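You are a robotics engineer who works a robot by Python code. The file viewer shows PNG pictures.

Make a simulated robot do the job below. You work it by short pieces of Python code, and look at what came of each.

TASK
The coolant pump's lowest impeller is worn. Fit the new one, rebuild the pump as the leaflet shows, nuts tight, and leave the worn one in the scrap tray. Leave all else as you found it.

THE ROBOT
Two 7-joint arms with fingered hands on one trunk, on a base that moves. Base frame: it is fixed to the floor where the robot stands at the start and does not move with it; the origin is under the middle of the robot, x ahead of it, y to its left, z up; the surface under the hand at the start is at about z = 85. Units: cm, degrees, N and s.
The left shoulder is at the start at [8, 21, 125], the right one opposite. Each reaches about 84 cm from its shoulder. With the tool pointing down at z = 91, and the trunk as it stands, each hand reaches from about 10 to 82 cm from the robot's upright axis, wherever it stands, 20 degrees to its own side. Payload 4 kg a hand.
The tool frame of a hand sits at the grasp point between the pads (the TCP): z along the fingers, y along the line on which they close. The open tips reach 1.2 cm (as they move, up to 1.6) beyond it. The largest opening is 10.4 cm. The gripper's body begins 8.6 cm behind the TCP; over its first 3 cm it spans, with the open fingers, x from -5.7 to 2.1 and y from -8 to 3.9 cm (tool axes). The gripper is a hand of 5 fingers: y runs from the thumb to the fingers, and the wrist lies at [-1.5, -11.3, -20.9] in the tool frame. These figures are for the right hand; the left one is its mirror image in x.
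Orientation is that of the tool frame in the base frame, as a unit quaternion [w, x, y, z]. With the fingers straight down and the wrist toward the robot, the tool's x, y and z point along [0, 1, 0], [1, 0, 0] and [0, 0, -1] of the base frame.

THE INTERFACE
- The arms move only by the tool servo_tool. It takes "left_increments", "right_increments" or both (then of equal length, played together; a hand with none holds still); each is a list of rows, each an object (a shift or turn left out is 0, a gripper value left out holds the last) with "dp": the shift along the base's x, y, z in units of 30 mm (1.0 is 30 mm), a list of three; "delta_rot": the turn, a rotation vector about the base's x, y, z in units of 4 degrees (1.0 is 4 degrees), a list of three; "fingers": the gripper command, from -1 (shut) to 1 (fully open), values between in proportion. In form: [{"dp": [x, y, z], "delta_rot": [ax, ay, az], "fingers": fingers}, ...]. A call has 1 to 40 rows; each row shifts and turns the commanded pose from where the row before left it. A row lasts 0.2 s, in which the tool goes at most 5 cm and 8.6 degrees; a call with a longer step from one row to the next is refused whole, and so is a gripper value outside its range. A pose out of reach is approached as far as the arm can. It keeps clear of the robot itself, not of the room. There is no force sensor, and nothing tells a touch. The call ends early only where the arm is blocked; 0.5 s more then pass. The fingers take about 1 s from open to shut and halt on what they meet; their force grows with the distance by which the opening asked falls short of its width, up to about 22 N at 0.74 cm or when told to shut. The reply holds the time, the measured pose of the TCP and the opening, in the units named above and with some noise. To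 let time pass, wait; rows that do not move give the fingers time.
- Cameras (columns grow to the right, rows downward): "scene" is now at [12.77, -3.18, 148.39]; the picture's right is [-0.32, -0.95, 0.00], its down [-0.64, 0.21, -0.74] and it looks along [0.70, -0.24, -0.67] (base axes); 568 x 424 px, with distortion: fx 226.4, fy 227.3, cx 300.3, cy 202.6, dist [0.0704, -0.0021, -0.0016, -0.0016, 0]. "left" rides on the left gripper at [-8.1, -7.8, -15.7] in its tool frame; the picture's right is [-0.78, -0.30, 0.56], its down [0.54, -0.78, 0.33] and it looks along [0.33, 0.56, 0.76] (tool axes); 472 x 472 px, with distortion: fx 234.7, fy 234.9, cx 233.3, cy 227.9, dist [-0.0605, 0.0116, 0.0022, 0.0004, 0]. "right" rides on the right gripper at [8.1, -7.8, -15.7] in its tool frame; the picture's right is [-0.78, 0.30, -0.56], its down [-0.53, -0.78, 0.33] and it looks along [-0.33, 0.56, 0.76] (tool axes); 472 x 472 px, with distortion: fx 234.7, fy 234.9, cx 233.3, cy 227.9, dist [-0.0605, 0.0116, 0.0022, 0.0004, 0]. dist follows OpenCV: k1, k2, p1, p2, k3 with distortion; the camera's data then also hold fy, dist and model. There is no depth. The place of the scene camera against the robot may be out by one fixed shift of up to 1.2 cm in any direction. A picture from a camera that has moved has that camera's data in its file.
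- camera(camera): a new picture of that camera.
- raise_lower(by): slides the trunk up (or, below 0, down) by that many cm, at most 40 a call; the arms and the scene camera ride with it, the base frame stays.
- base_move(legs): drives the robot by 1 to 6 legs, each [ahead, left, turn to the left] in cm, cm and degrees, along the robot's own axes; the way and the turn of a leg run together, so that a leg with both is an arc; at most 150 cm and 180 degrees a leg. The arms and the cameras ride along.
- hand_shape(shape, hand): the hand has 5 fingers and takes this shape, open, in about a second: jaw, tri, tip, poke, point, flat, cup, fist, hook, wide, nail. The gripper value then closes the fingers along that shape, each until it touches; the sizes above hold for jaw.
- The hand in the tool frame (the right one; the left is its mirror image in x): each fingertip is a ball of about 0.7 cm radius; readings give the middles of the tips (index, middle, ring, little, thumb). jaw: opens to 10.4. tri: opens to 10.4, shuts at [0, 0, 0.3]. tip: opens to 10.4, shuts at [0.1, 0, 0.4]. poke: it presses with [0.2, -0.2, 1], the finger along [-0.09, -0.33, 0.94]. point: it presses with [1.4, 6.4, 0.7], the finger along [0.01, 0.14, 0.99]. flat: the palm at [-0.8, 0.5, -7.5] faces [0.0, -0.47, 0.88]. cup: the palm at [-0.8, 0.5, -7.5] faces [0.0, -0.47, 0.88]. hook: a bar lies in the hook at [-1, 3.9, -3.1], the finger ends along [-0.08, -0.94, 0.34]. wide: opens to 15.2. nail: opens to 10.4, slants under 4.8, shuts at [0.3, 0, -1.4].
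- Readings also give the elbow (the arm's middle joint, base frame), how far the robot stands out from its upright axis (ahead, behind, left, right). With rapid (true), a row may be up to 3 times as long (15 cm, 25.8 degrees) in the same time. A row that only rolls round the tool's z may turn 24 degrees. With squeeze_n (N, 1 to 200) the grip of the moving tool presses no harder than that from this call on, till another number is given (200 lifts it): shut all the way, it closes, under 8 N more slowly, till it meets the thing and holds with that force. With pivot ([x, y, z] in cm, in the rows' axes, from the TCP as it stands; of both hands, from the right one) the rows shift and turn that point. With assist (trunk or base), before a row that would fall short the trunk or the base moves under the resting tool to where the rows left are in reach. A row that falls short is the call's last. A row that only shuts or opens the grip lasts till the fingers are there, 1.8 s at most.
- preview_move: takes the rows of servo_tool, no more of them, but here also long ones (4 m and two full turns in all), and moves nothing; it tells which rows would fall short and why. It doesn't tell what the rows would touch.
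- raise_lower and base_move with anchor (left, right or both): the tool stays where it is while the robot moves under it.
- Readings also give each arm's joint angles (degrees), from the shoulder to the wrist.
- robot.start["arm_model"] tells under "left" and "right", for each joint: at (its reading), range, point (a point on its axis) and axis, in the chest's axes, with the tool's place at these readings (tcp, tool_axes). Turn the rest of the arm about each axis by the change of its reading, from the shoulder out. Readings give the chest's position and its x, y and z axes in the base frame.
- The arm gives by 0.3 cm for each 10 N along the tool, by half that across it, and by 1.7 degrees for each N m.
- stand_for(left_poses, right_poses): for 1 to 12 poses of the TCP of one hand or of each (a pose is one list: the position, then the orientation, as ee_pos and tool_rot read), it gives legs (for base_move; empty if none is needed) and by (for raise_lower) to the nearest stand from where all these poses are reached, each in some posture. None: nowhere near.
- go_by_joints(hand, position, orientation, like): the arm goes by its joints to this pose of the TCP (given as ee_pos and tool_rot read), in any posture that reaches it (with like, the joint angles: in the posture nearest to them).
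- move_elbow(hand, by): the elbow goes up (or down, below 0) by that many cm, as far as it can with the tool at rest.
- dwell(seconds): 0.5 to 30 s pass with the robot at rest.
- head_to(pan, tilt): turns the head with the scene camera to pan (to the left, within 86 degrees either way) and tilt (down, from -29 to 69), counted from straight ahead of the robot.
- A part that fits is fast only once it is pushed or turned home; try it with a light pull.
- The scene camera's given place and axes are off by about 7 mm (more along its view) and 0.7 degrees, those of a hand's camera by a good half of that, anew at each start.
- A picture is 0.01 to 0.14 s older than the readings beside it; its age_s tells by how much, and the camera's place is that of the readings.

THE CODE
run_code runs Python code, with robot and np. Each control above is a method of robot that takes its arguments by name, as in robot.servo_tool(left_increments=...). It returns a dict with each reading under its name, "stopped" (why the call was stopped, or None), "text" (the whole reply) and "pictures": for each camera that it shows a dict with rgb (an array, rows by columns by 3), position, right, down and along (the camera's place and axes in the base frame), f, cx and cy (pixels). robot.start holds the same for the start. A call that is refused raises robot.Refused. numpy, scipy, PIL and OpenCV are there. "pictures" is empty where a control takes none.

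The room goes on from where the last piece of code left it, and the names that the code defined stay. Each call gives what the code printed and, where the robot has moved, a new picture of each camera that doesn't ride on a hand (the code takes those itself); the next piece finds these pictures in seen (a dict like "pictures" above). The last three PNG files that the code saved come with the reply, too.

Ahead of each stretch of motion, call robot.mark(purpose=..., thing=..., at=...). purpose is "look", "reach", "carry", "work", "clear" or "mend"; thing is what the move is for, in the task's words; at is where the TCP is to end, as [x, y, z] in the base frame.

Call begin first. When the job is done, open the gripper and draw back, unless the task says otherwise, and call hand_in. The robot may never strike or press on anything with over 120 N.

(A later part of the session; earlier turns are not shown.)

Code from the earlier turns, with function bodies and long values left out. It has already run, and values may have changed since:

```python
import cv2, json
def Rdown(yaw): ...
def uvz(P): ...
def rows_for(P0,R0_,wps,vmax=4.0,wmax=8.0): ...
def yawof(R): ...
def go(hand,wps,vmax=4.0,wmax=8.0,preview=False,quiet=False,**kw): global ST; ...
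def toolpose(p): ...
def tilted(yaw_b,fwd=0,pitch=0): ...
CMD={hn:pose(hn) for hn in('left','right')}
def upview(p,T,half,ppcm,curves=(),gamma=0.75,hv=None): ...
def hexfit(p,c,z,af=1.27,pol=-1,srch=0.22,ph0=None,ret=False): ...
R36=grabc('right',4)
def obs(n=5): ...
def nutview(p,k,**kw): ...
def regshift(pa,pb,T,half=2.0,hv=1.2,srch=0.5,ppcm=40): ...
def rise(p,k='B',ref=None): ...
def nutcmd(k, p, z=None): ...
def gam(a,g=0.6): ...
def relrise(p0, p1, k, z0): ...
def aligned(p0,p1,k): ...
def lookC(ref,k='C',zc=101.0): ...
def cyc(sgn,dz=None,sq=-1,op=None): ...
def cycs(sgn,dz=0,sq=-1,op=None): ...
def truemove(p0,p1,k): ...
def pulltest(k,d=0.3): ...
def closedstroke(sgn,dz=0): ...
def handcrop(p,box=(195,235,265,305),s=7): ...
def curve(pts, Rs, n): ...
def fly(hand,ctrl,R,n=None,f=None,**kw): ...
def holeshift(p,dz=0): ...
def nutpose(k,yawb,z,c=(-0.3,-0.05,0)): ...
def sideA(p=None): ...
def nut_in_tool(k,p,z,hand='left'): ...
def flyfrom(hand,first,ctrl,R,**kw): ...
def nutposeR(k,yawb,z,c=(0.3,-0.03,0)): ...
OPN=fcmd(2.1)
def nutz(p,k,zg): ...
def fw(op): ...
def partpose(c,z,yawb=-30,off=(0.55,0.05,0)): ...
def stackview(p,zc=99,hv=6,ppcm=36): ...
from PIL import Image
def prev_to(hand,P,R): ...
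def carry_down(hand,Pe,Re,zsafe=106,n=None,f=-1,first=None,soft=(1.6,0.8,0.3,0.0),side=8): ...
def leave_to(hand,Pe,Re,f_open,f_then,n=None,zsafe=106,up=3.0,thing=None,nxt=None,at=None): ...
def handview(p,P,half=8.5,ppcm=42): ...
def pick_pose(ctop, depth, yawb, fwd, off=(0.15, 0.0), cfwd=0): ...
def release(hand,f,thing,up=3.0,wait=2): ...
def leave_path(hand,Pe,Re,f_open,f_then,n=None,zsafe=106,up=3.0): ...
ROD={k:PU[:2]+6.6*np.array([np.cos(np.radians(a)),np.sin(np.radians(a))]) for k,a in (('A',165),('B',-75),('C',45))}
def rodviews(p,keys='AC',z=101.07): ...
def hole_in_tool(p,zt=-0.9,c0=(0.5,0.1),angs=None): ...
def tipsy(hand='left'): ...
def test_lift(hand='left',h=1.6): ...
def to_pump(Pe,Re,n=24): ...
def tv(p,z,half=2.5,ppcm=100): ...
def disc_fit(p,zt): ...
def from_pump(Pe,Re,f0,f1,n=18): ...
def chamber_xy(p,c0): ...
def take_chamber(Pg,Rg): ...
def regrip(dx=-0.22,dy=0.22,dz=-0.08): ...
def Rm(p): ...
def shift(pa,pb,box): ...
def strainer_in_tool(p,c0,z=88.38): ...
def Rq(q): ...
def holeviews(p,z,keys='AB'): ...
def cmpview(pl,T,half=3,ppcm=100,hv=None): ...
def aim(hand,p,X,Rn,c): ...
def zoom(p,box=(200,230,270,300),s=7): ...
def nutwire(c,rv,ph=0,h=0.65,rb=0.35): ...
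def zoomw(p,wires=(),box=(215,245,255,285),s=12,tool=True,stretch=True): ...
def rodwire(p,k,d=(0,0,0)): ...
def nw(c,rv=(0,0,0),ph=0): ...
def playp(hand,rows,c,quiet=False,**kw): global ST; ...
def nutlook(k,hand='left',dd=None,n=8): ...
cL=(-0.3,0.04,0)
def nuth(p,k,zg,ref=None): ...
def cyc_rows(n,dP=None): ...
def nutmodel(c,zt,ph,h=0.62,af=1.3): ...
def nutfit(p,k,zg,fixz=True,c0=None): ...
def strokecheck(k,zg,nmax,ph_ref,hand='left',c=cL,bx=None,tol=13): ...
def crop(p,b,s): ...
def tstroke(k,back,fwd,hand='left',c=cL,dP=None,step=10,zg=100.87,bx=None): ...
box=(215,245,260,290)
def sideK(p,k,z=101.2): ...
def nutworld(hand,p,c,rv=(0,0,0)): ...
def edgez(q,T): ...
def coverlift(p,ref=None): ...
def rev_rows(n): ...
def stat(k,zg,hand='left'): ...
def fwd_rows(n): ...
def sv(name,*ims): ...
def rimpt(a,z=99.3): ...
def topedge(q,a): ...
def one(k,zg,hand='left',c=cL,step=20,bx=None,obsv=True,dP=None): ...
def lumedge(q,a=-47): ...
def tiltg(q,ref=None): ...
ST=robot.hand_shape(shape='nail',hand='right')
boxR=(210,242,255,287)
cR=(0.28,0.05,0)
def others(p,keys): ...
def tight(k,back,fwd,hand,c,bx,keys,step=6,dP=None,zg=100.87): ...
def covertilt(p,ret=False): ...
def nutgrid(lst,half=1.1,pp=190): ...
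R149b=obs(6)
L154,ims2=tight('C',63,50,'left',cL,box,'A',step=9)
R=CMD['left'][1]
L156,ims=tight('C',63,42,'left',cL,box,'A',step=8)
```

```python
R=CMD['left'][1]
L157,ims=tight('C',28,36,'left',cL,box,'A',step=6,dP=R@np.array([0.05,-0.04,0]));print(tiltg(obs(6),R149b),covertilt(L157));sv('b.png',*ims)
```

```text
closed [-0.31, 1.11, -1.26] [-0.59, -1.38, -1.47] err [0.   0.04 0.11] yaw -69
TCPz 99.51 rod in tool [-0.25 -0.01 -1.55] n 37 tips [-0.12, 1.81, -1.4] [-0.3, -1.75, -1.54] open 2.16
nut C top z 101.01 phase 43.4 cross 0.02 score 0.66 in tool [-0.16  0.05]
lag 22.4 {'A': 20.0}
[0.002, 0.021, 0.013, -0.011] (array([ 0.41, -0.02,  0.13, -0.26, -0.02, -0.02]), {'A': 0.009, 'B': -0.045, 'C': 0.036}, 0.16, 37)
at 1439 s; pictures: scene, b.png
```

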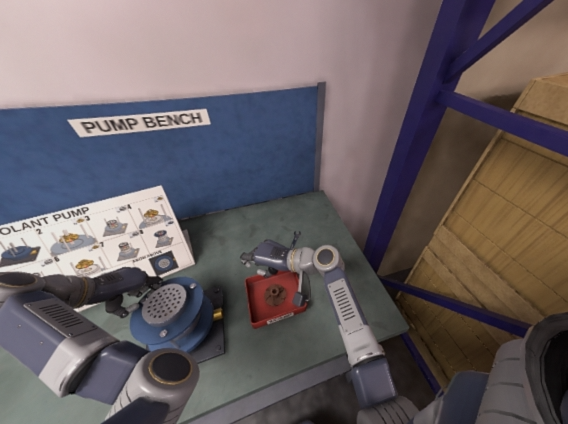

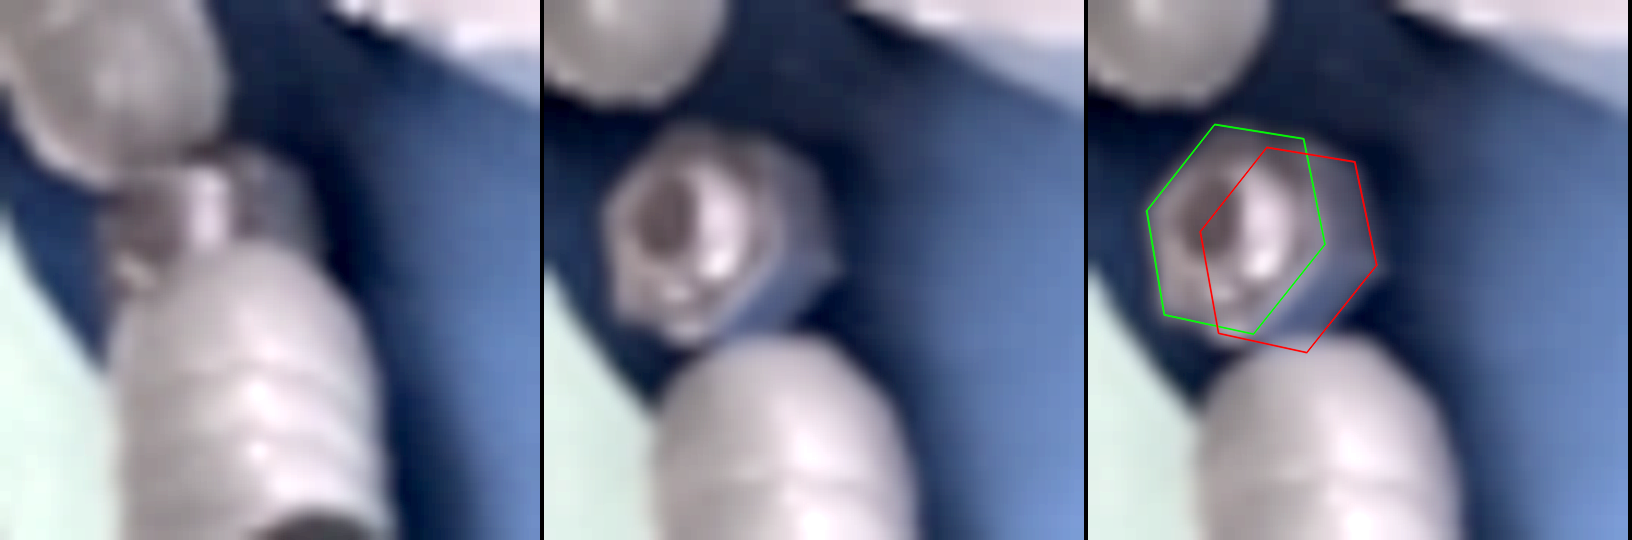

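```python
R=CMD['left'][1]
L158,ims=tight('C',22,35,'left',cL,box,'A',step=5,dP=R@np.array([0.03,0.0,0]));print(tiltg(obs(6),R149b),covertilt(L158));sv('c.png',*ims)
```

```text
closed [-0.41, 0.8, -1.54] [-0.39, -1.08, -1.64] err [-0.12 -0.1   0.3 ] yaw -82
TCPz 99.59 rod in tool [-0.42 -0.01 -1.48] n 37 tips [-0.15, 1.9, -1.41] [-0.18, -1.87, -1.53] open 2.2
nut C top z 101.06 phase 42.8 cross 0.04 score 0.73 in tool [-0.29  0.06]
lag -25.3 {'A': 19.5}
[-0.015, -0.013, 0.012, -0.021] (array([ 0.37, -0.35,  0.19, -0.21, -0.06, -0.05]), {'A': -0.028, 'B': -0.031, 'C': 0.058}, 0.17, 37)
at 1443 s; pictures: scene, c.png
```

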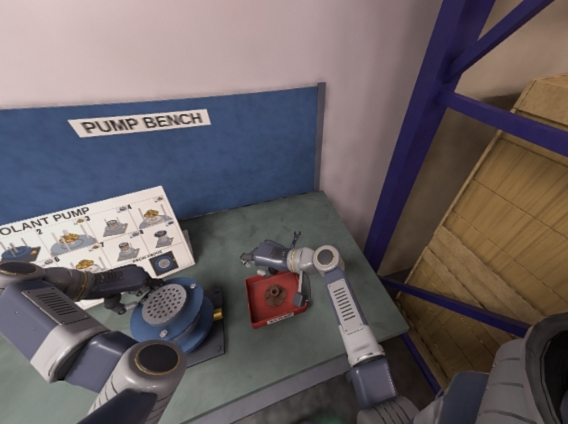

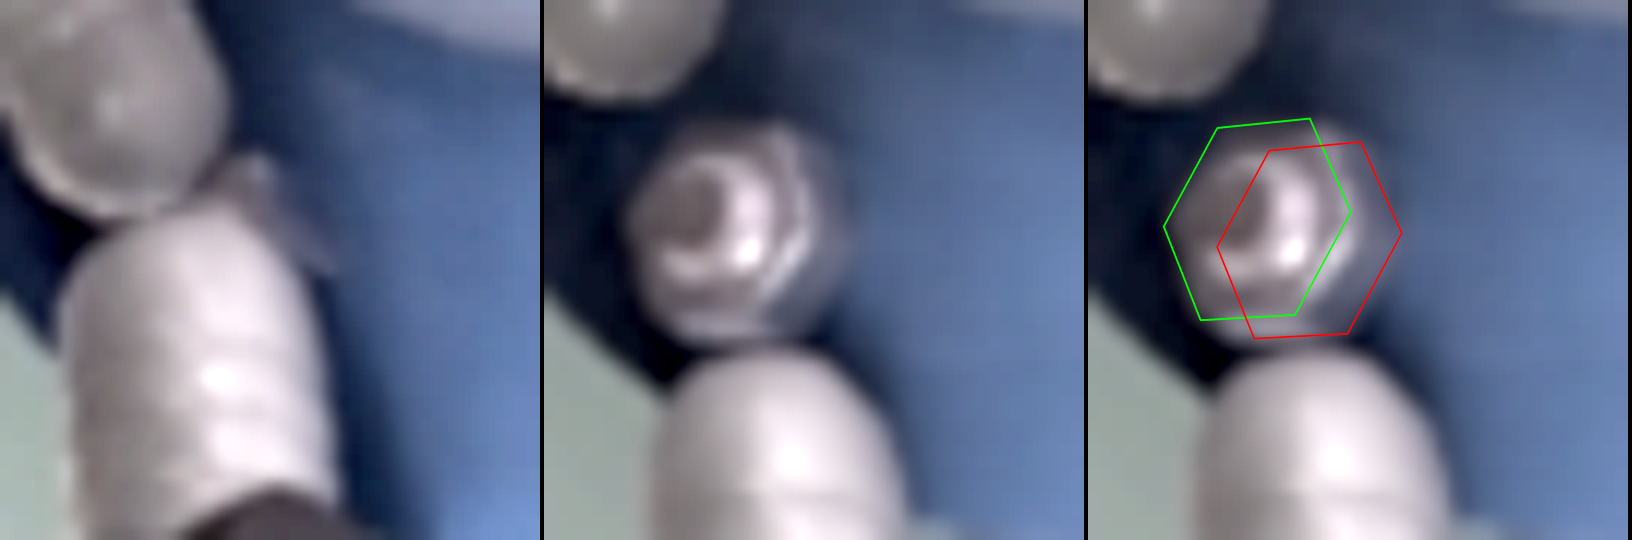

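```python
XA=np.array([71.5,-4.24,0])
Rn=tilted(117);Pe=XA-Rn@np.array(cL)+[0,0,100.7];print(Pe)
P,R=CMD['left']
w=flyfrom('left',[(P+[0,0,1.0],R,OPN),(P+[0,0,2.6],R,OPN)],[P*[1,1,0]+[0,0,105.5],Pe*[1,1,0]+[2,2,107],Pe+[0,0,4],Pe+[0,0,1.2]],Rn,n=30,f=OPN)+[(Pe+[0,0,0.5],Rn,OPN),(Pe,Rn,OPN)]
print([(x[0].round(1).tolist(),round(yawof(x[1]))) for x in w])
rows,_,_=rows_for(*CMD['left'],w);txt=robot.preview_move(left_increments=rows[:40])['text'].split('\n')[0];print(len(rows),txt)
```

```text
[ 71.21  -4.34 100.7 ]
[([82.9, -1.2, 100.6], -82), ([82.9, -1.2, 102.2], -82), ([82.9, -1.2, 102.4], -85), ([82.8, -1.2, 102.6], -88), ([82.7, -1.2, 102.9], -92), ([82.5, -1.2, 103.2], -97), ([82.2, -1.3, 103.5], -102), ([81.9, -1.3, 103.8], -107), ([81.4, -1.4, 104.1], -113), ([80.9, -1.5, 104.4], -119), ([80.2, -1.6, 104.7], -126), ([79.5, -1.7, 105.0], -133), ([78.8, -1.9, 105.1], -140), ([78.0, -2.0, 105.3], -147), ([77.2, -2.2, 105.4], -155), ([76.4, -2.4, 105.4], -162), ([75.6, -2.6, 105.4], -170), ([74.9, -2.8, 105.4], -178), ([74.2, -3.0, 105.2], 175), ([73.6, -3.2, 105.1], 167), ([73.1, -3.4, 104.9], 160), ([72.6, -3.6, 104.6], 153), ([72.2, -3.8, 104.3], 146), ([71.9, -3.9, 104.0], 139), ([71.7, -4.0, 103.7], 133), ([71.5, -4.1, 103.4], 127), ([71.4, -4.2, 103.1], 122), ([71.3, -4.3, 102.8], 117), ([71.3, -4.3, 102.5], 112), ([71.2, -4.3, 102.3], 108), ([71.2, -4.3, 102.1], 105), ([71.2, -4.3, 101.9], 102), ([71.2, -4.3, 101.2], 102), ([71.2, -4.3, 100.7], 102)]
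34 left hand would fall short: row 29, 30, 31 (row 29: joint 7 at its end (1 is at the shoulder); short by 0.2 cm and 4.0 degrees; another posture of the arm reaches the last pose; with assist the robot looks for a place from which the rows are in reach)
at 1443 s; pictures: scene
```

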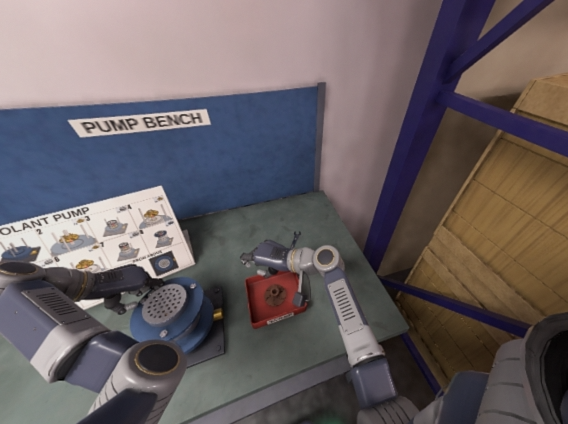

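```python
n=30;s=np.arange(1,n+1)/n;s=0.65*s+0.35*(3*s**2-2*s**3)
y0=yawof(R)
for i in range(n): w[2+i]=(w[2+i][0],Rdown(y0+(102-y0)*s[i]),OPN)
rows,_,_=rows_for(*CMD['left'],w);txt=robot.preview_move(left_increments=rows[:40])['text'].split('\n')[0];print(len(rows),txt,np.abs(Rdown(102)-Rn).max())
if txt.startswith('every'):
    robot.mark(purpose='reach',thing='second nut, final tightening',at=[71.2,-4.3,99.62])
    go('left',w)
    L159,d,t=nutlook('A',n=12);print(others(L159,'ABC'),covertilt(L159))
    sv('a.png',L159['rgb'],gam(zoomw(L159,box=box),0.7),gam(zoomw(L159,rodwire(L159,'A',d),box=box),0.7))
```

```text
34 every row is in reach 0.0
left t 1451.2 P [ 71.1   -4.43 100.89] err [-0.11 -0.09  0.19] yaw 101.8 rerr [-0.1  -0.13 -0.18] open 2.2 q [-63.7, 57.0, 85.1, 84.1, -93.3, -94.9, 95.4]  
TCPz 100.88 rod in tool [-0.21  0.17 -0.19] n 37 tips [-0.18, 1.81, -1.4] [-0.18, -1.87, -1.53] open 2.2
{'A': 21.0, 'B': 58.6, 'C': 36.6} (array([-0.23,  0.26,  0.05, -0.11,  0.04,  0.09]), {'A': 0.023, 'B': 0.018, 'C': -0.04}, 0.1, 37)
at 1451 s; pictures: scene, a.png
```

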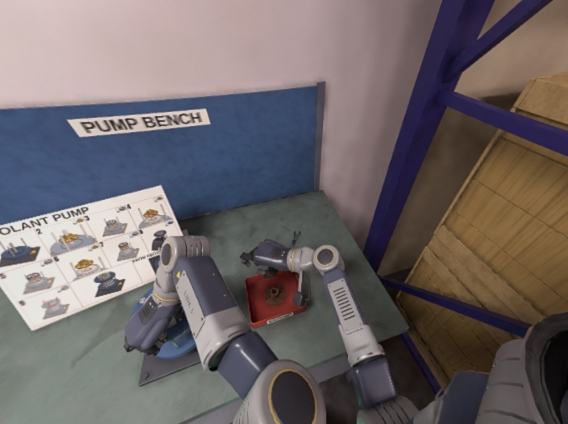

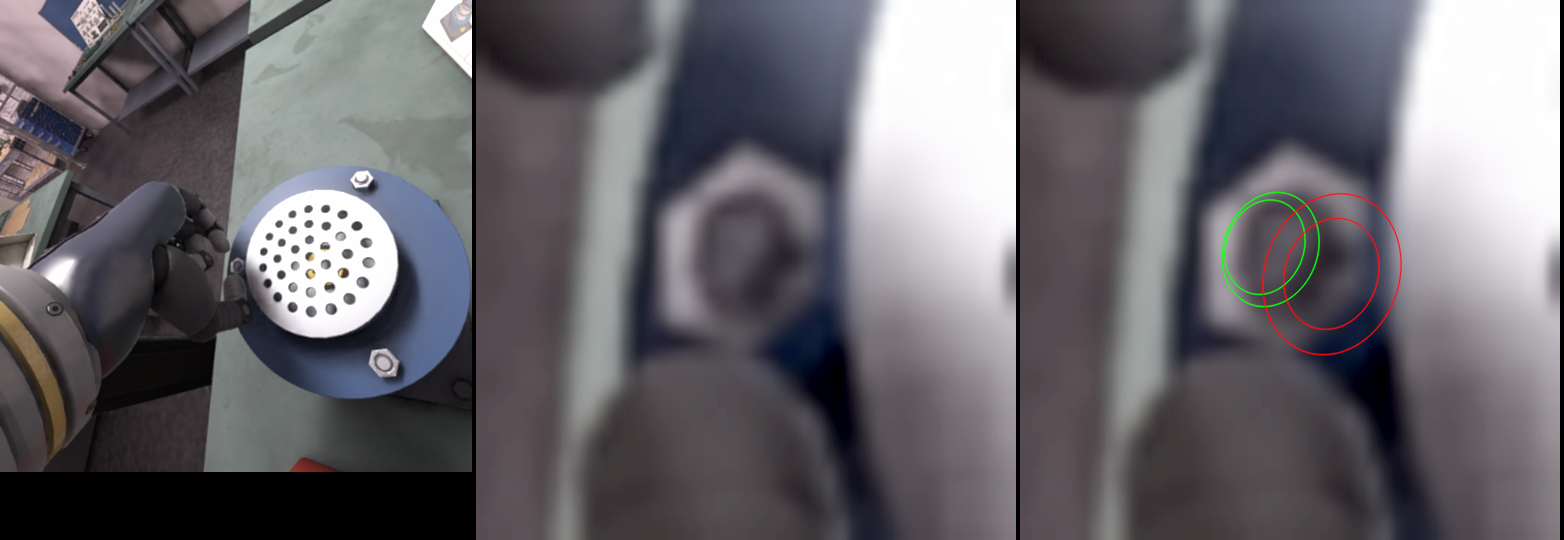

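```python
P,R=toolpose(L159);ra=hexfit(L159,ROD['A'],100.85);ta=R.T@(ra[0]-P);rb=hexfit(L159,ROD['B'],100.85);print(ra,ta,rb)
P,R=CMD['left'];dxy=np.clip((ta[:2]-[-0.3,0.04])*0.8,-0.2,0.2);dP=R@np.r_[dxy,0]+[0,0,99.6-P[2]];print(dP)
robot.mark(purpose='work',thing='second nut, final tightening',at=[71.25,-4.1,99.6])
playp('left',[{'dp':[float(a) for a in dP*[1,1,0.45]/3]},{'dp':[0,0,float(dP[2]*0.35/3)]},{'dp':[0,0,float(dP[2]*0.2/3)]}],cL,quiet=True)
L160,ims=tight('A',0,45,'left',cL,box,'BC',step=8);print(tiltg(obs(6),R149b),covertilt(L160));sv('b.png',*ims)
```

```text
(array([ 71.29,  -4.08, 100.85]), np.float64(20.8), np.float64(1.288), 0.006) [-0.25  0.16  0.03] (array([ 79.49, -12.14, 100.85]), np.float64(59.1), np.float64(1.314), 0.006)
[-0.06  0.09 -1.1 ]
closed [-0.38, 1.12, -1.32] [-0.43, -1.43, -1.42] err [-0.09  0.13  0.19] yaw 57
TCPz 99.59 rod in tool [-0.36 -0.18 -1.48] n 37 tips [-0.18, 1.72, -1.43] [-0.31, -1.88, -1.46] open 2.21
nut A top z 100.89 phase 50.9 cross -0.11 score 0.64 in tool [-0.43 -0.09]
lag 24.1 {'B': 58.7, 'C': 36.5}
[0.028, 0.025, 0.007, 0.065] (array([-0.27,  0.19, -0.05, -0.13, -0.07, -0.09]), {'A': 0.013, 'B': 0.025, 'C': -0.037}, 0.08, 37)
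at 1456 s; pictures: scene, b.png
```

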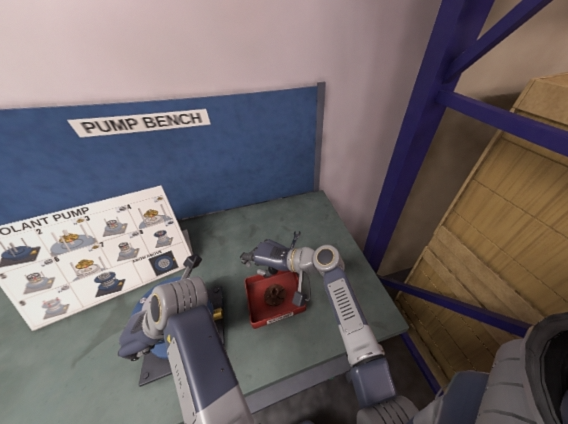

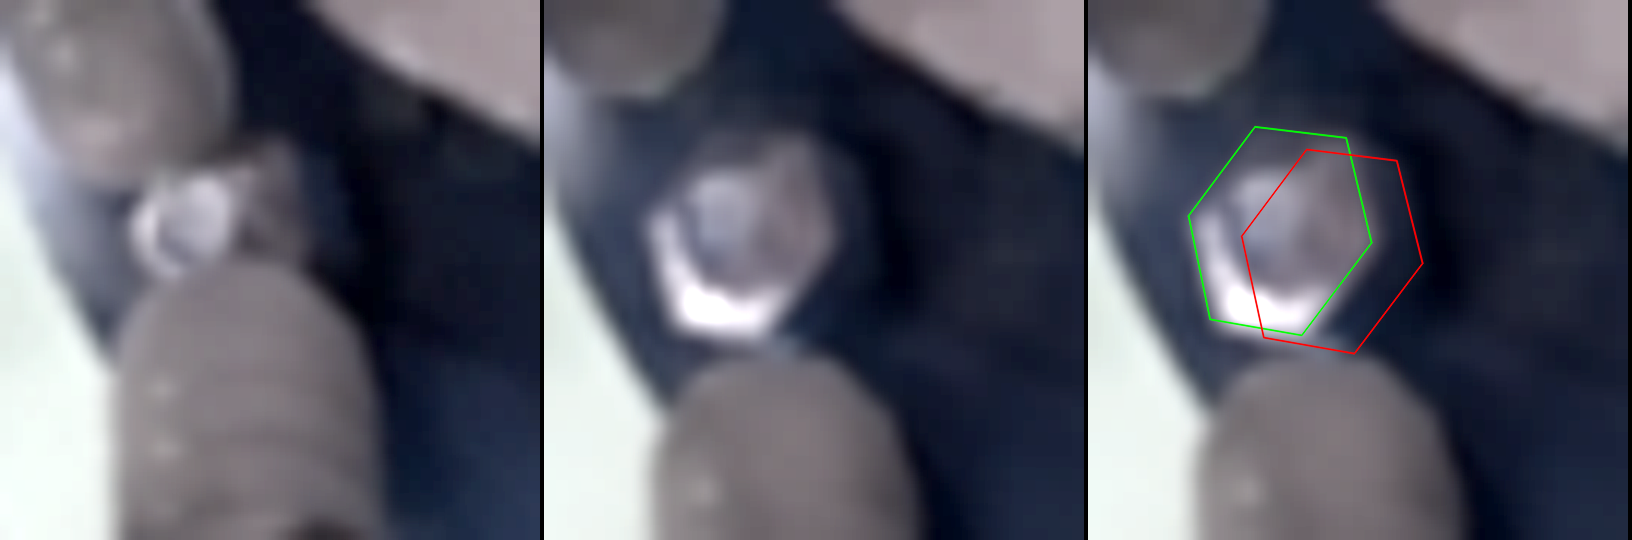

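```python
R=CMD['left'][1]
L161,ims=tight('A',24,36,'left',cL,box,'BC',step=6,dP=R@np.array([-0.08,-0.09,0]));print(tiltg(obs(6),R149b),covertilt(L161));sv('c.png',*ims)
```

```text
closed [-0.29, 1.11, -1.21] [-0.51, -1.26, -1.46] err [-0.04  0.41  0.18] yaw 45
TCPz 99.56 rod in tool [-0.22 -0.05 -1.51] n 37 tips [-0.17, 1.83, -1.32] [-0.37, -1.91, -1.46] open 2.12
nut A top z 100.93 phase 46.6 cross -0.11 score 0.71 in tool [-0.27  0.05]
lag -28.4 {'B': 58.2, 'C': 40.0}
[0.007, 0.025, 0.016, 0.072] (array([-0.11, -0.  , -0.12, -0.11, -0.05, -0.04]), {'A': -0.004, 'B': 0.013, 'C': -0.009}, 0.08, 37)
at 1461 s; pictures: scene, c.png
```

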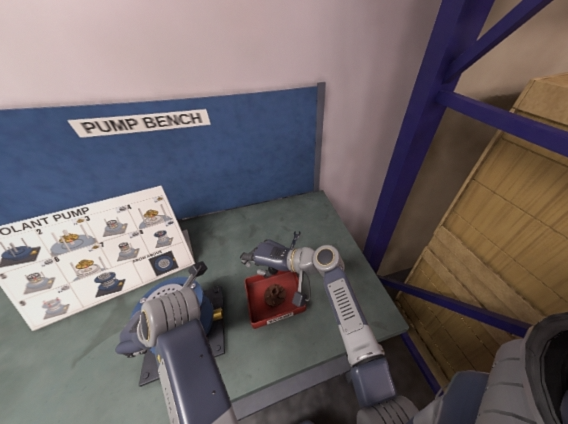

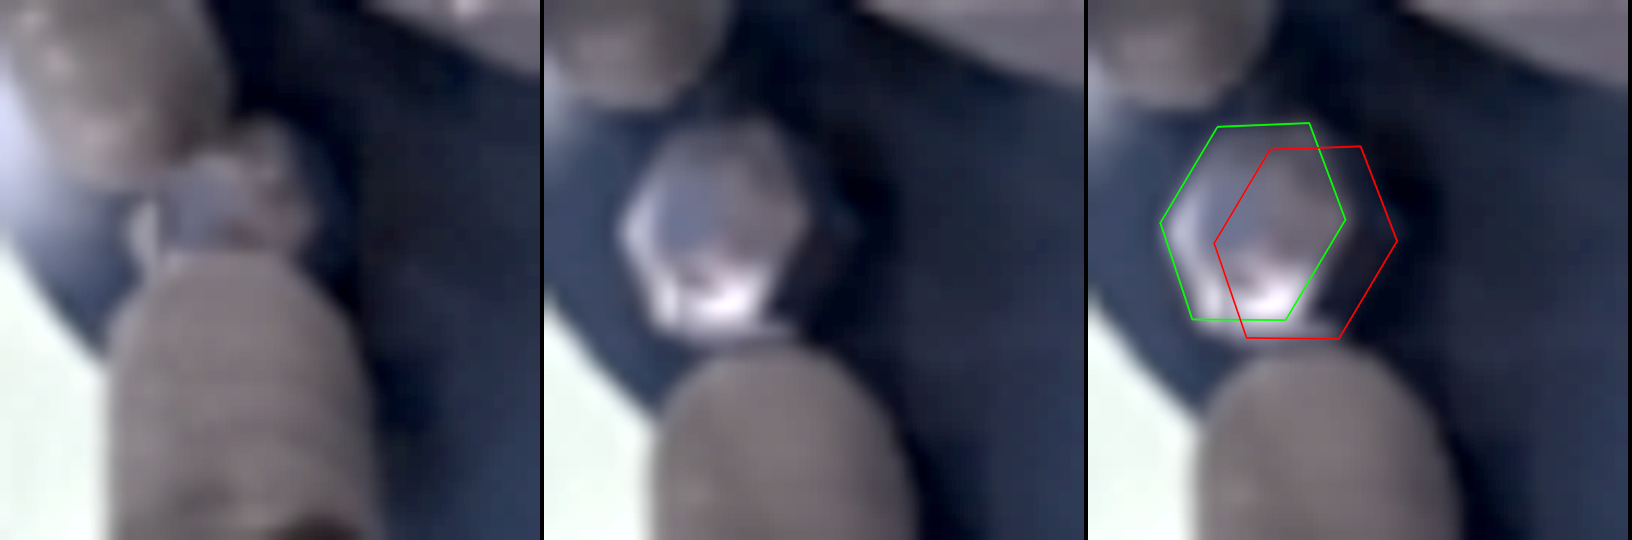

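```python
R=CMD['left'][1]
L162,ims=tight('A',32,33,'left',cL,box,'BC',step=4,dP=R@np.array([-0.05,0.0,0])+[0,0,-0.1]);print(tiltg(obs(6),R149b),covertilt(L162));sv('a.png',*ims)
```

```text
closed [-0.39, 0.83, -1.26] [-0.53, -1.06, -1.58] err [-0.2   0.55  0.24] yaw 44
TCPz 99.47 rod in tool [-0.24 -0.03 -1.6 ] n 37 tips [-0.28, 1.92, -1.45] [-0.29, -1.85, -1.46] open 2.28
nut A top z 101.01 phase 45.9 cross -0.07 score 0.70 in tool [-0.21  0.09]
lag -27.8 {'B': 58.8, 'C': 34.9}
[0.017, 0.007, -0.001, 0.031] (array([-0.18,  0.19, -0.02, -0.08,  0.06, -0.06]), {'A': 0.015, 'B': 0.015, 'C': -0.03}, 0.08, 37)
at 1466 s; pictures: scene, a.png
```

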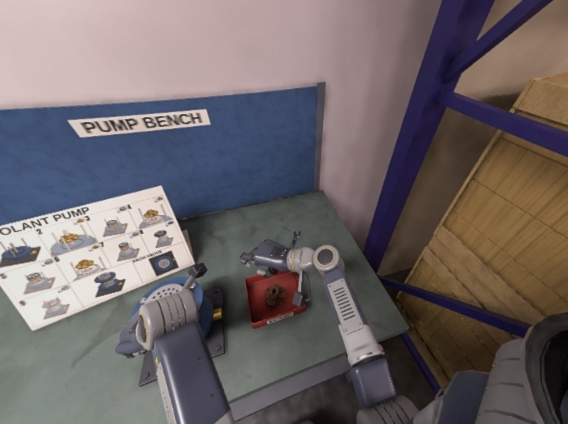

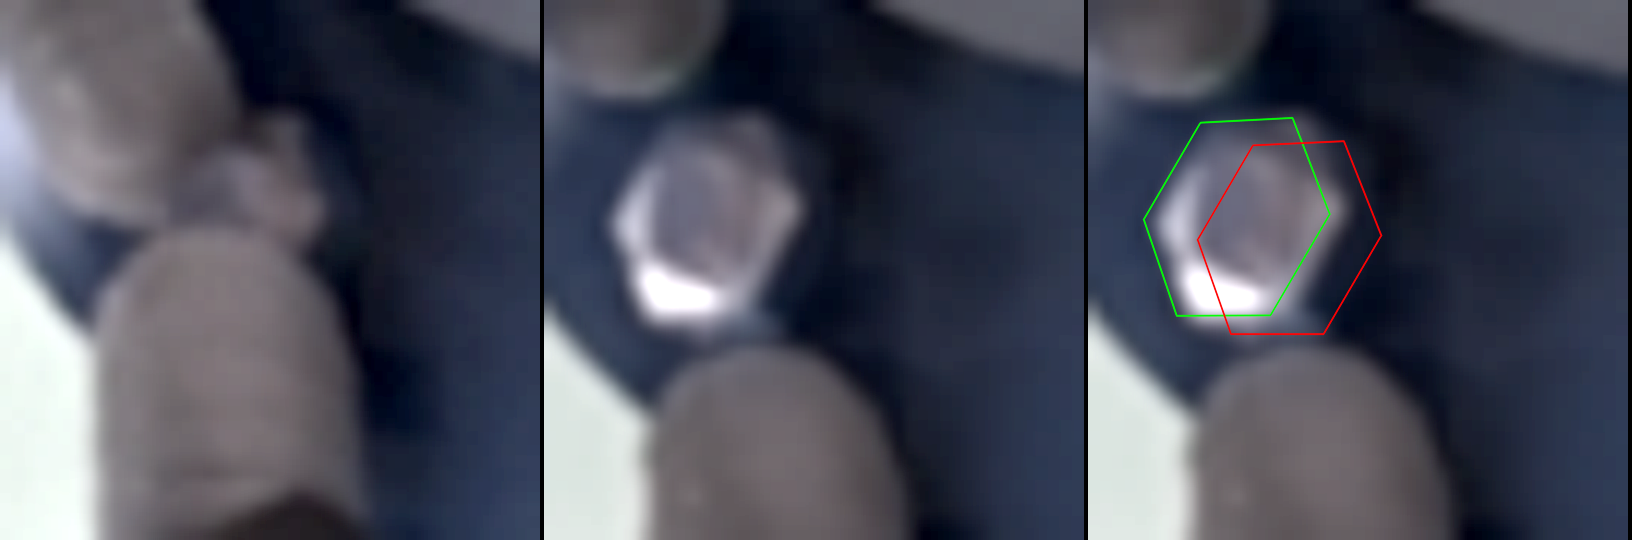

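```python
Pl=np.array([71,31,104.]);Rl=tilted(15)
P,R=CMD['left']
wl=flyfrom('left',[(P+[0,0,1.0],R,OPN),(P+[0,0,2.6],R,OPN)],[P*[1,1,0]+[0,1,106],Pl+[0,-12,2],Pl],Rl,n=14,f=OPN)
robot.mark(purpose='clear',thing='second nut',at=[71,31,104])
go('left',wl,preview=True)
go('left',wl);print(uvz(ST['left_elbow']))
R150=obs(10)
sv('b.png',upview(R36,[77.77,-5.86,97],11,40,hv=8),upview(R150,[77.77,-5.86,97],11,40,hv=8))
XB=np.array([79.45,-12.27,0]);Rn=tilted(44);Pe=XB-Rn@np.array(cR)+[0,0,100.7]
P,R=CMD['right']
wr=fly('right',[P+[0,1,4],Pe+[0,-4,6],Pe+[0,0,1.2]],Rn,n=11,f=OPN)+[(Pe+[0,0,0.5],Rn,OPN),(Pe,Rn,OPN)]
print([(x[0].round(1).tolist(),round(yawof(x[1]))) for x in wr]);go('right',wr,preview=True)
```

```text
18 every row is in reach
left fingertips at the last pose, as now bent (base frame): [[72.8, 30.7, 105.4], [70.6, 31.9, 108.7], [70.3, 33.5, 109.5], [70.2, 34.6, 110.2], [69.1, 30.8, 105.5]]
left t 1470.4 P [ 70.96  31.28 103.8 ] err [-0.04  0.28 -0.2 ] yaw -0.2 rerr [-0.08 -0.08 -0.16] open 2.22 q [21.0, 37.0, 64.8, 97.9, 1.7, -101.8, -70.0]  
[-24.08   5.62 112.53]
[([75.8, -27.4, 100.5], 40), ([76.0, -26.9, 101.3], 39), ([76.3, -25.8, 102.3], 38), ([76.7, -24.3, 103.2], 37), ([77.4, -22.3, 103.9], 35), ([78.0, -20.1, 104.4], 34), ([78.6, -17.9, 104.4], 33), ([79.1, -15.9, 104.0], 31), ([79.4, -14.3, 103.4], 30), ([79.5, -13.2, 102.6], 30), ([79.5, -12.5, 101.9], 29), ([79.5, -12.5, 101.2], 29), ([79.5, -12.5, 100.7], 29)]
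13 every row is in reach
right fingertips at the last pose, as now bent (base frame): [[81.1, -11.5, 102.0], [79.6, -13.5, 105.4], [80.2, -15.1, 106.2], [80.6, -16.1, 106.9], [77.9, -13.3, 102.2]]
at 1470 s; pictures: scene, b.png
```

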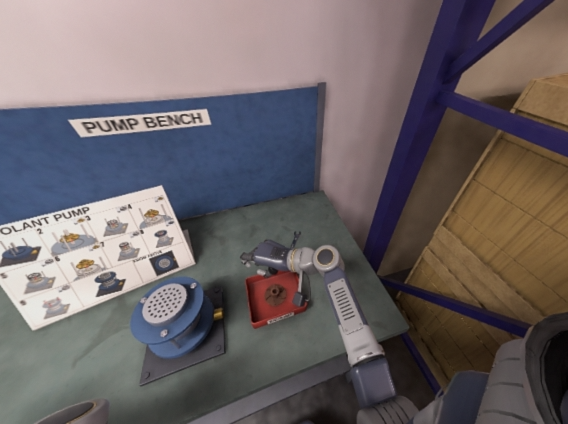

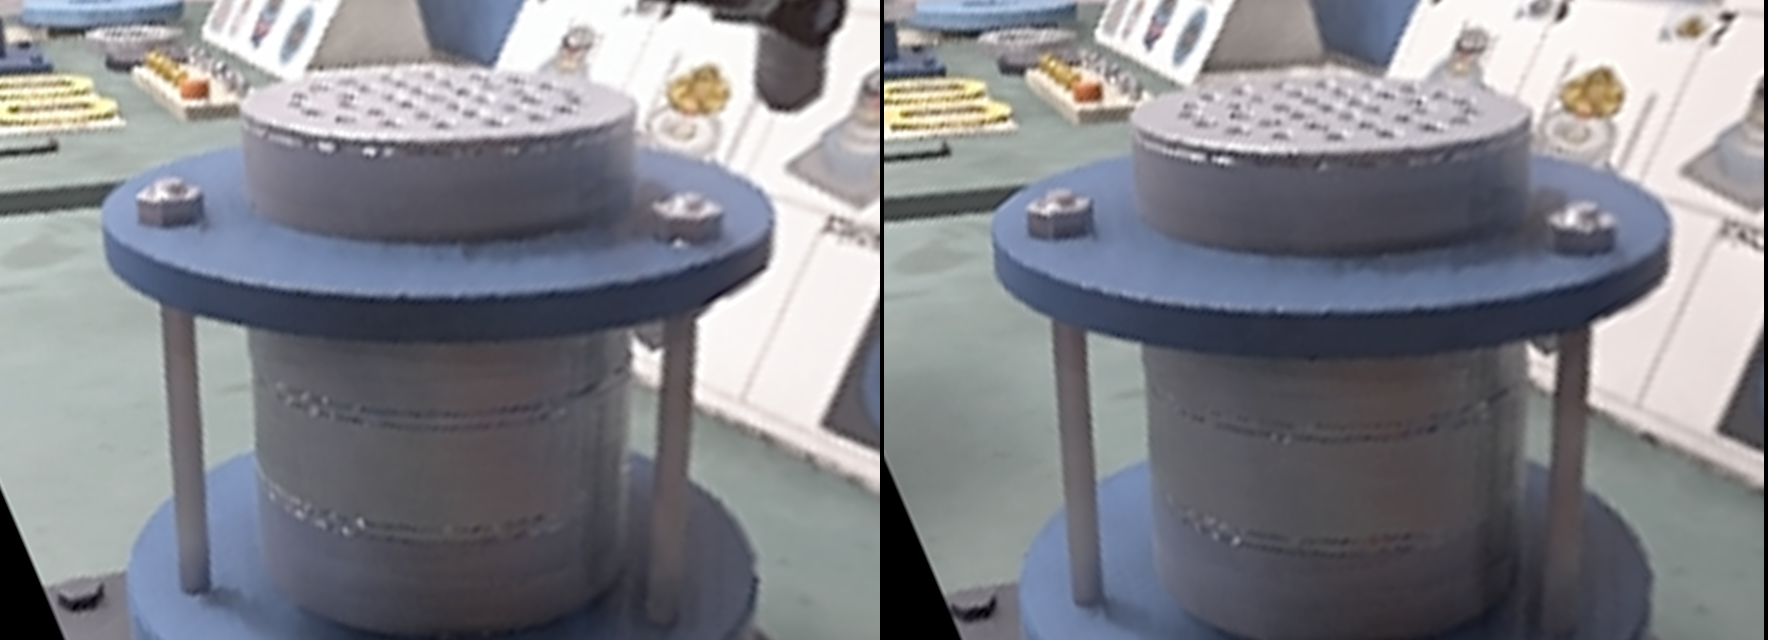

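```python
robot.mark(purpose='reach',thing='third nut, final tightening',at=[79.5,-12.5,99.5])
go('right',wr)
R151,d,t=nutlook('B','right',n=12);w_,z,ph=nutfit(R151,'B',100.85);print(others(R151,'AC'),covertilt(R151))
sv('c.png',R151['rgb'],gam(zoomw(R151,w_,box=boxR),0.8),gam(zoomw(R151,rodwire(R151,'B',d),box=boxR),0.8))
```

```text
right t 1474.1 P [ 79.4  -12.33 100.75] err [-0.14  0.21  0.05] yaw 28.8 rerr [ 0.12  0.2  -0.18] open 2.1 q [-45.3, 37.5, 16.8, 69.3, -1.3, -69.3, -14.5]  
TCPz 100.85 rod in tool [ 0.19  0.09 -0.22] n 37 tips [0.25, 1.8, -1.27] [0.24, -1.83, -1.48] open 2.1
nut B top z 101.23 phase 56.0 cross 0.12 score 0.64 in tool [0.08 0.37]
{'A': 48.4, 'C': 38.2} (array([ 0.02, -0.17,  0.01,  0.03, -0.03,  0.16]), {'A': -0.019, 'B': 0.003, 'C': 0.015}, 0.07, 37)
at 1474 s; pictures: scene, c.png
```

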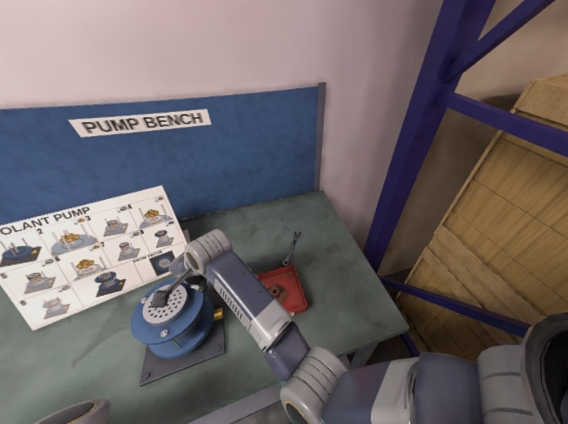

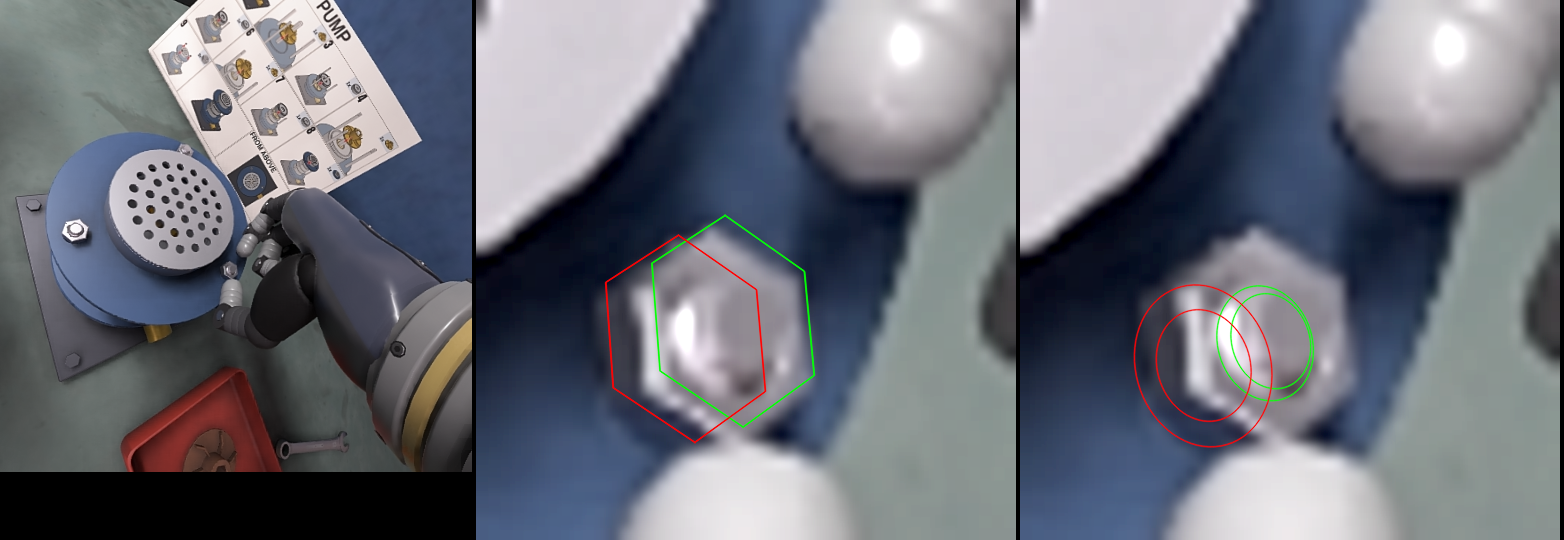

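```python
P,R=CMD['right'];dP=R@np.array([-0.1,0.11,0])+[0,0,99.48-P[2]]
robot.mark(purpose='work',thing='third nut, final tightening',at=[79.6,-12.5,99.48])
playp('right',[{'dp':[float(a) for a in dP*[1,1,0.45]/3]},{'dp':[0,0,float(dP[2]*0.35/3)]},{'dp':[0,0,float(dP[2]*0.2/3)]}],cR,quiet=True)
R152,ims=tight('B',0,36,'right',cR,boxR,'AC',step=5);print(covertilt(R152));sv('a.png',*ims)
```

```text
closed [0.46, 1.2, -1.26] [0.01, -1.08, -1.51] err [ 0.06 -0.09  0.02] yaw -7
TCPz 99.52 rod in tool [ 0.31 -0.18 -1.55] n 37 tips [0.18, 1.71, -1.33] [0.24, -1.92, -1.46] open 2.05
nut B top z 100.94 phase 2.9 cross 0.15 score 0.59 in tool [ 0.38 -0.03]
lag -20.1 {'A': 48.3, 'C': 36.6}
(array([ 0.06, -0.48,  0.02,  0.07, -0.07,  0.02]), {'A': -0.052, 'B': 0.008, 'C': 0.044}, 0.09, 37)
at 1479 s; pictures: scene, a.png
```

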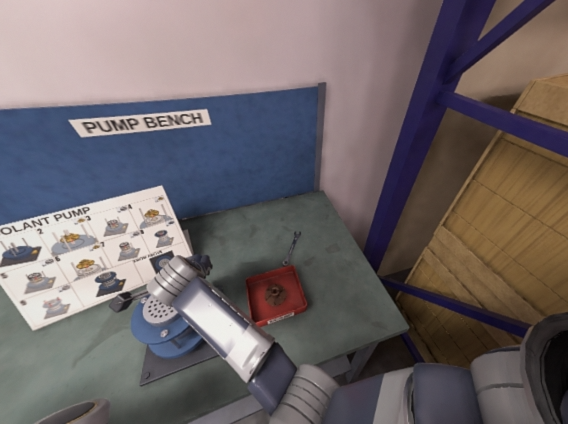

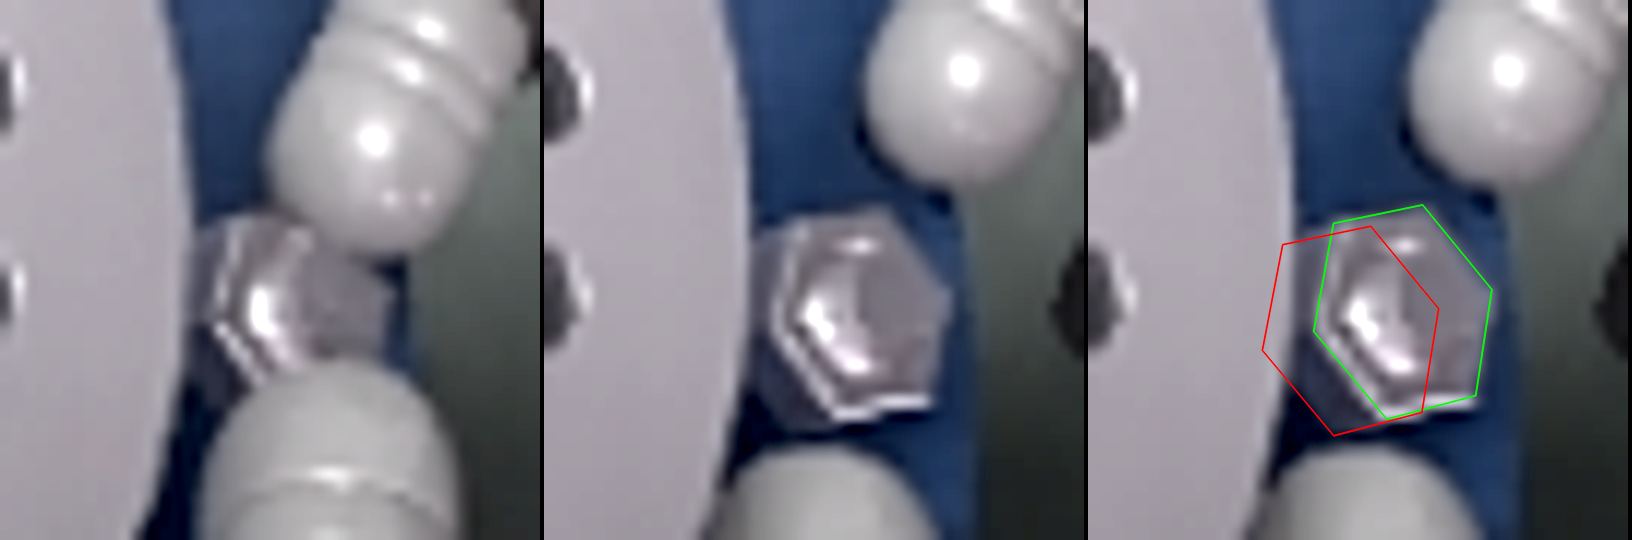

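```python
ims=[]
for i in range(3,27):
    p=globals()['R%d'%i];P,R=toolpose(p)
    print(i,P,'yaw %.0f tilt %.0f'%(yawof(R),np.degrees(np.arccos(-R[2,2]))))
    a=np.array(Image.fromarray(p['rgb']).crop((90,140,390,440)).resize((320,320),Image.BICUBIC));cv2.putText(a,'R%d'%i,(4,18),0,0.6,(0,255,0),2);ims.append(a)
sv('a.png',np.vstack([np.hstack(ims[i:i+6]) for i in range(0,24,6)]))
print({k:v for k,v in ST.items() if k not in('text','pictures') and 'finger' not in k})
```

```text
3 [ 96.62 -57.54  92.68] yaw 62 tilt 0
4 [ 96.99 -57.99  84.83] yaw 62 tilt 0
5 [ 97.04 -57.98  84.27] yaw 61 tilt 0
6 [ 97.07 -58.01  84.32] yaw 60 tilt 0
7 [ 96.85 -57.76  86.55] yaw 60 tilt 0
8 [ 96.9  -57.91  84.61] yaw 61 tilt 0
9 [ 96.84 -57.95  88.32] yaw 60 tilt 0
10 [ 96.65 -57.41  86.84] yaw 65 tilt 0
11 [ 96.67 -57.5   86.22] yaw 65 tilt 0
12 [ 96.7  -57.5   87.92] yaw 65 tilt 0
13 [ 89.38 -54.13  86.69] yaw 65 tilt 0
14 [ 89.45 -54.43  86.19] yaw 65 tilt 0
15 [ 89.53 -54.1   87.62] yaw 65 tilt 0
16 [ 75.47 -36.23  90.57] yaw 65 tilt 9
17 [ 75.46 -35.97  89.45] yaw 65 tilt 9
18 [ 75.57 -36.07  90.75] yaw 65 tilt 9
19 [ 80.27 -40.38  92.14] yaw 52 tilt 14
20 [ 81.39 -40.51  87.38] yaw 43 tilt 17
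21 [ 81.38 -40.5   87.37] yaw 43 tilt 17
22 [ 81.9  -40.94  91.87] yaw 38 tilt 8
23 [ 81.9  -40.94  91.87] yaw 38 tilt 8
24 [ 82.76 -42.7   86.51] yaw 36 tilt 4
25 [ 82.77 -42.7   86.55] yaw 36 tilt 4
26 [ 82.84 -42.41 106.32] yaw 36 tilt 4
{'stopped': None, 'time_s': 1479.0, 'left_ee_pos': [71.02, 31.12, 103.79], 'left_tool_rot': [0.0, 0.708, 0.706, 0.001], 'left_opening': 2.22, 'left_shape': 'nail', 'left_joint angles': [20.8, 36.9, 64.8, 98.1, 1.7, -101.7, -69.9], 'left_elbow': [56.26, 5.43, 112.4], 'right_ee_pos': [79.57, -12.61, 99.53], 'right_tool_rot': [0.0, 0.749, 0.663, 0.0], 'right_opening': 2.05, 'right_shape': 'nail', 'right_joint angles': [-54.8, 38.5, 19.0, 65.5, -30.5, -69.9, 31.2], 'right_elbow': [40.65, -23.45, 112.5], "right joints allow a turn about the tool's z of": [70.0, -110.0], 'trunk travel left (down, up)': [-74.4, 9.6], 'robot x, y, heading': [25.2, -12.98, -14.1], 'stands out': [57.9, 27.0, 60.7, 29.9], 'chest position': [26.1, -13.05, 136.88], 'chest axes': [[0.9693, -0.2459, -0.0021], [0.2459, 0.9693, -0.0015], [0.0024, 0.0009, 1.0]], 'head pan, tilt': [-18.6, 42.3]}
at 1479 s; pictures: a.png
```

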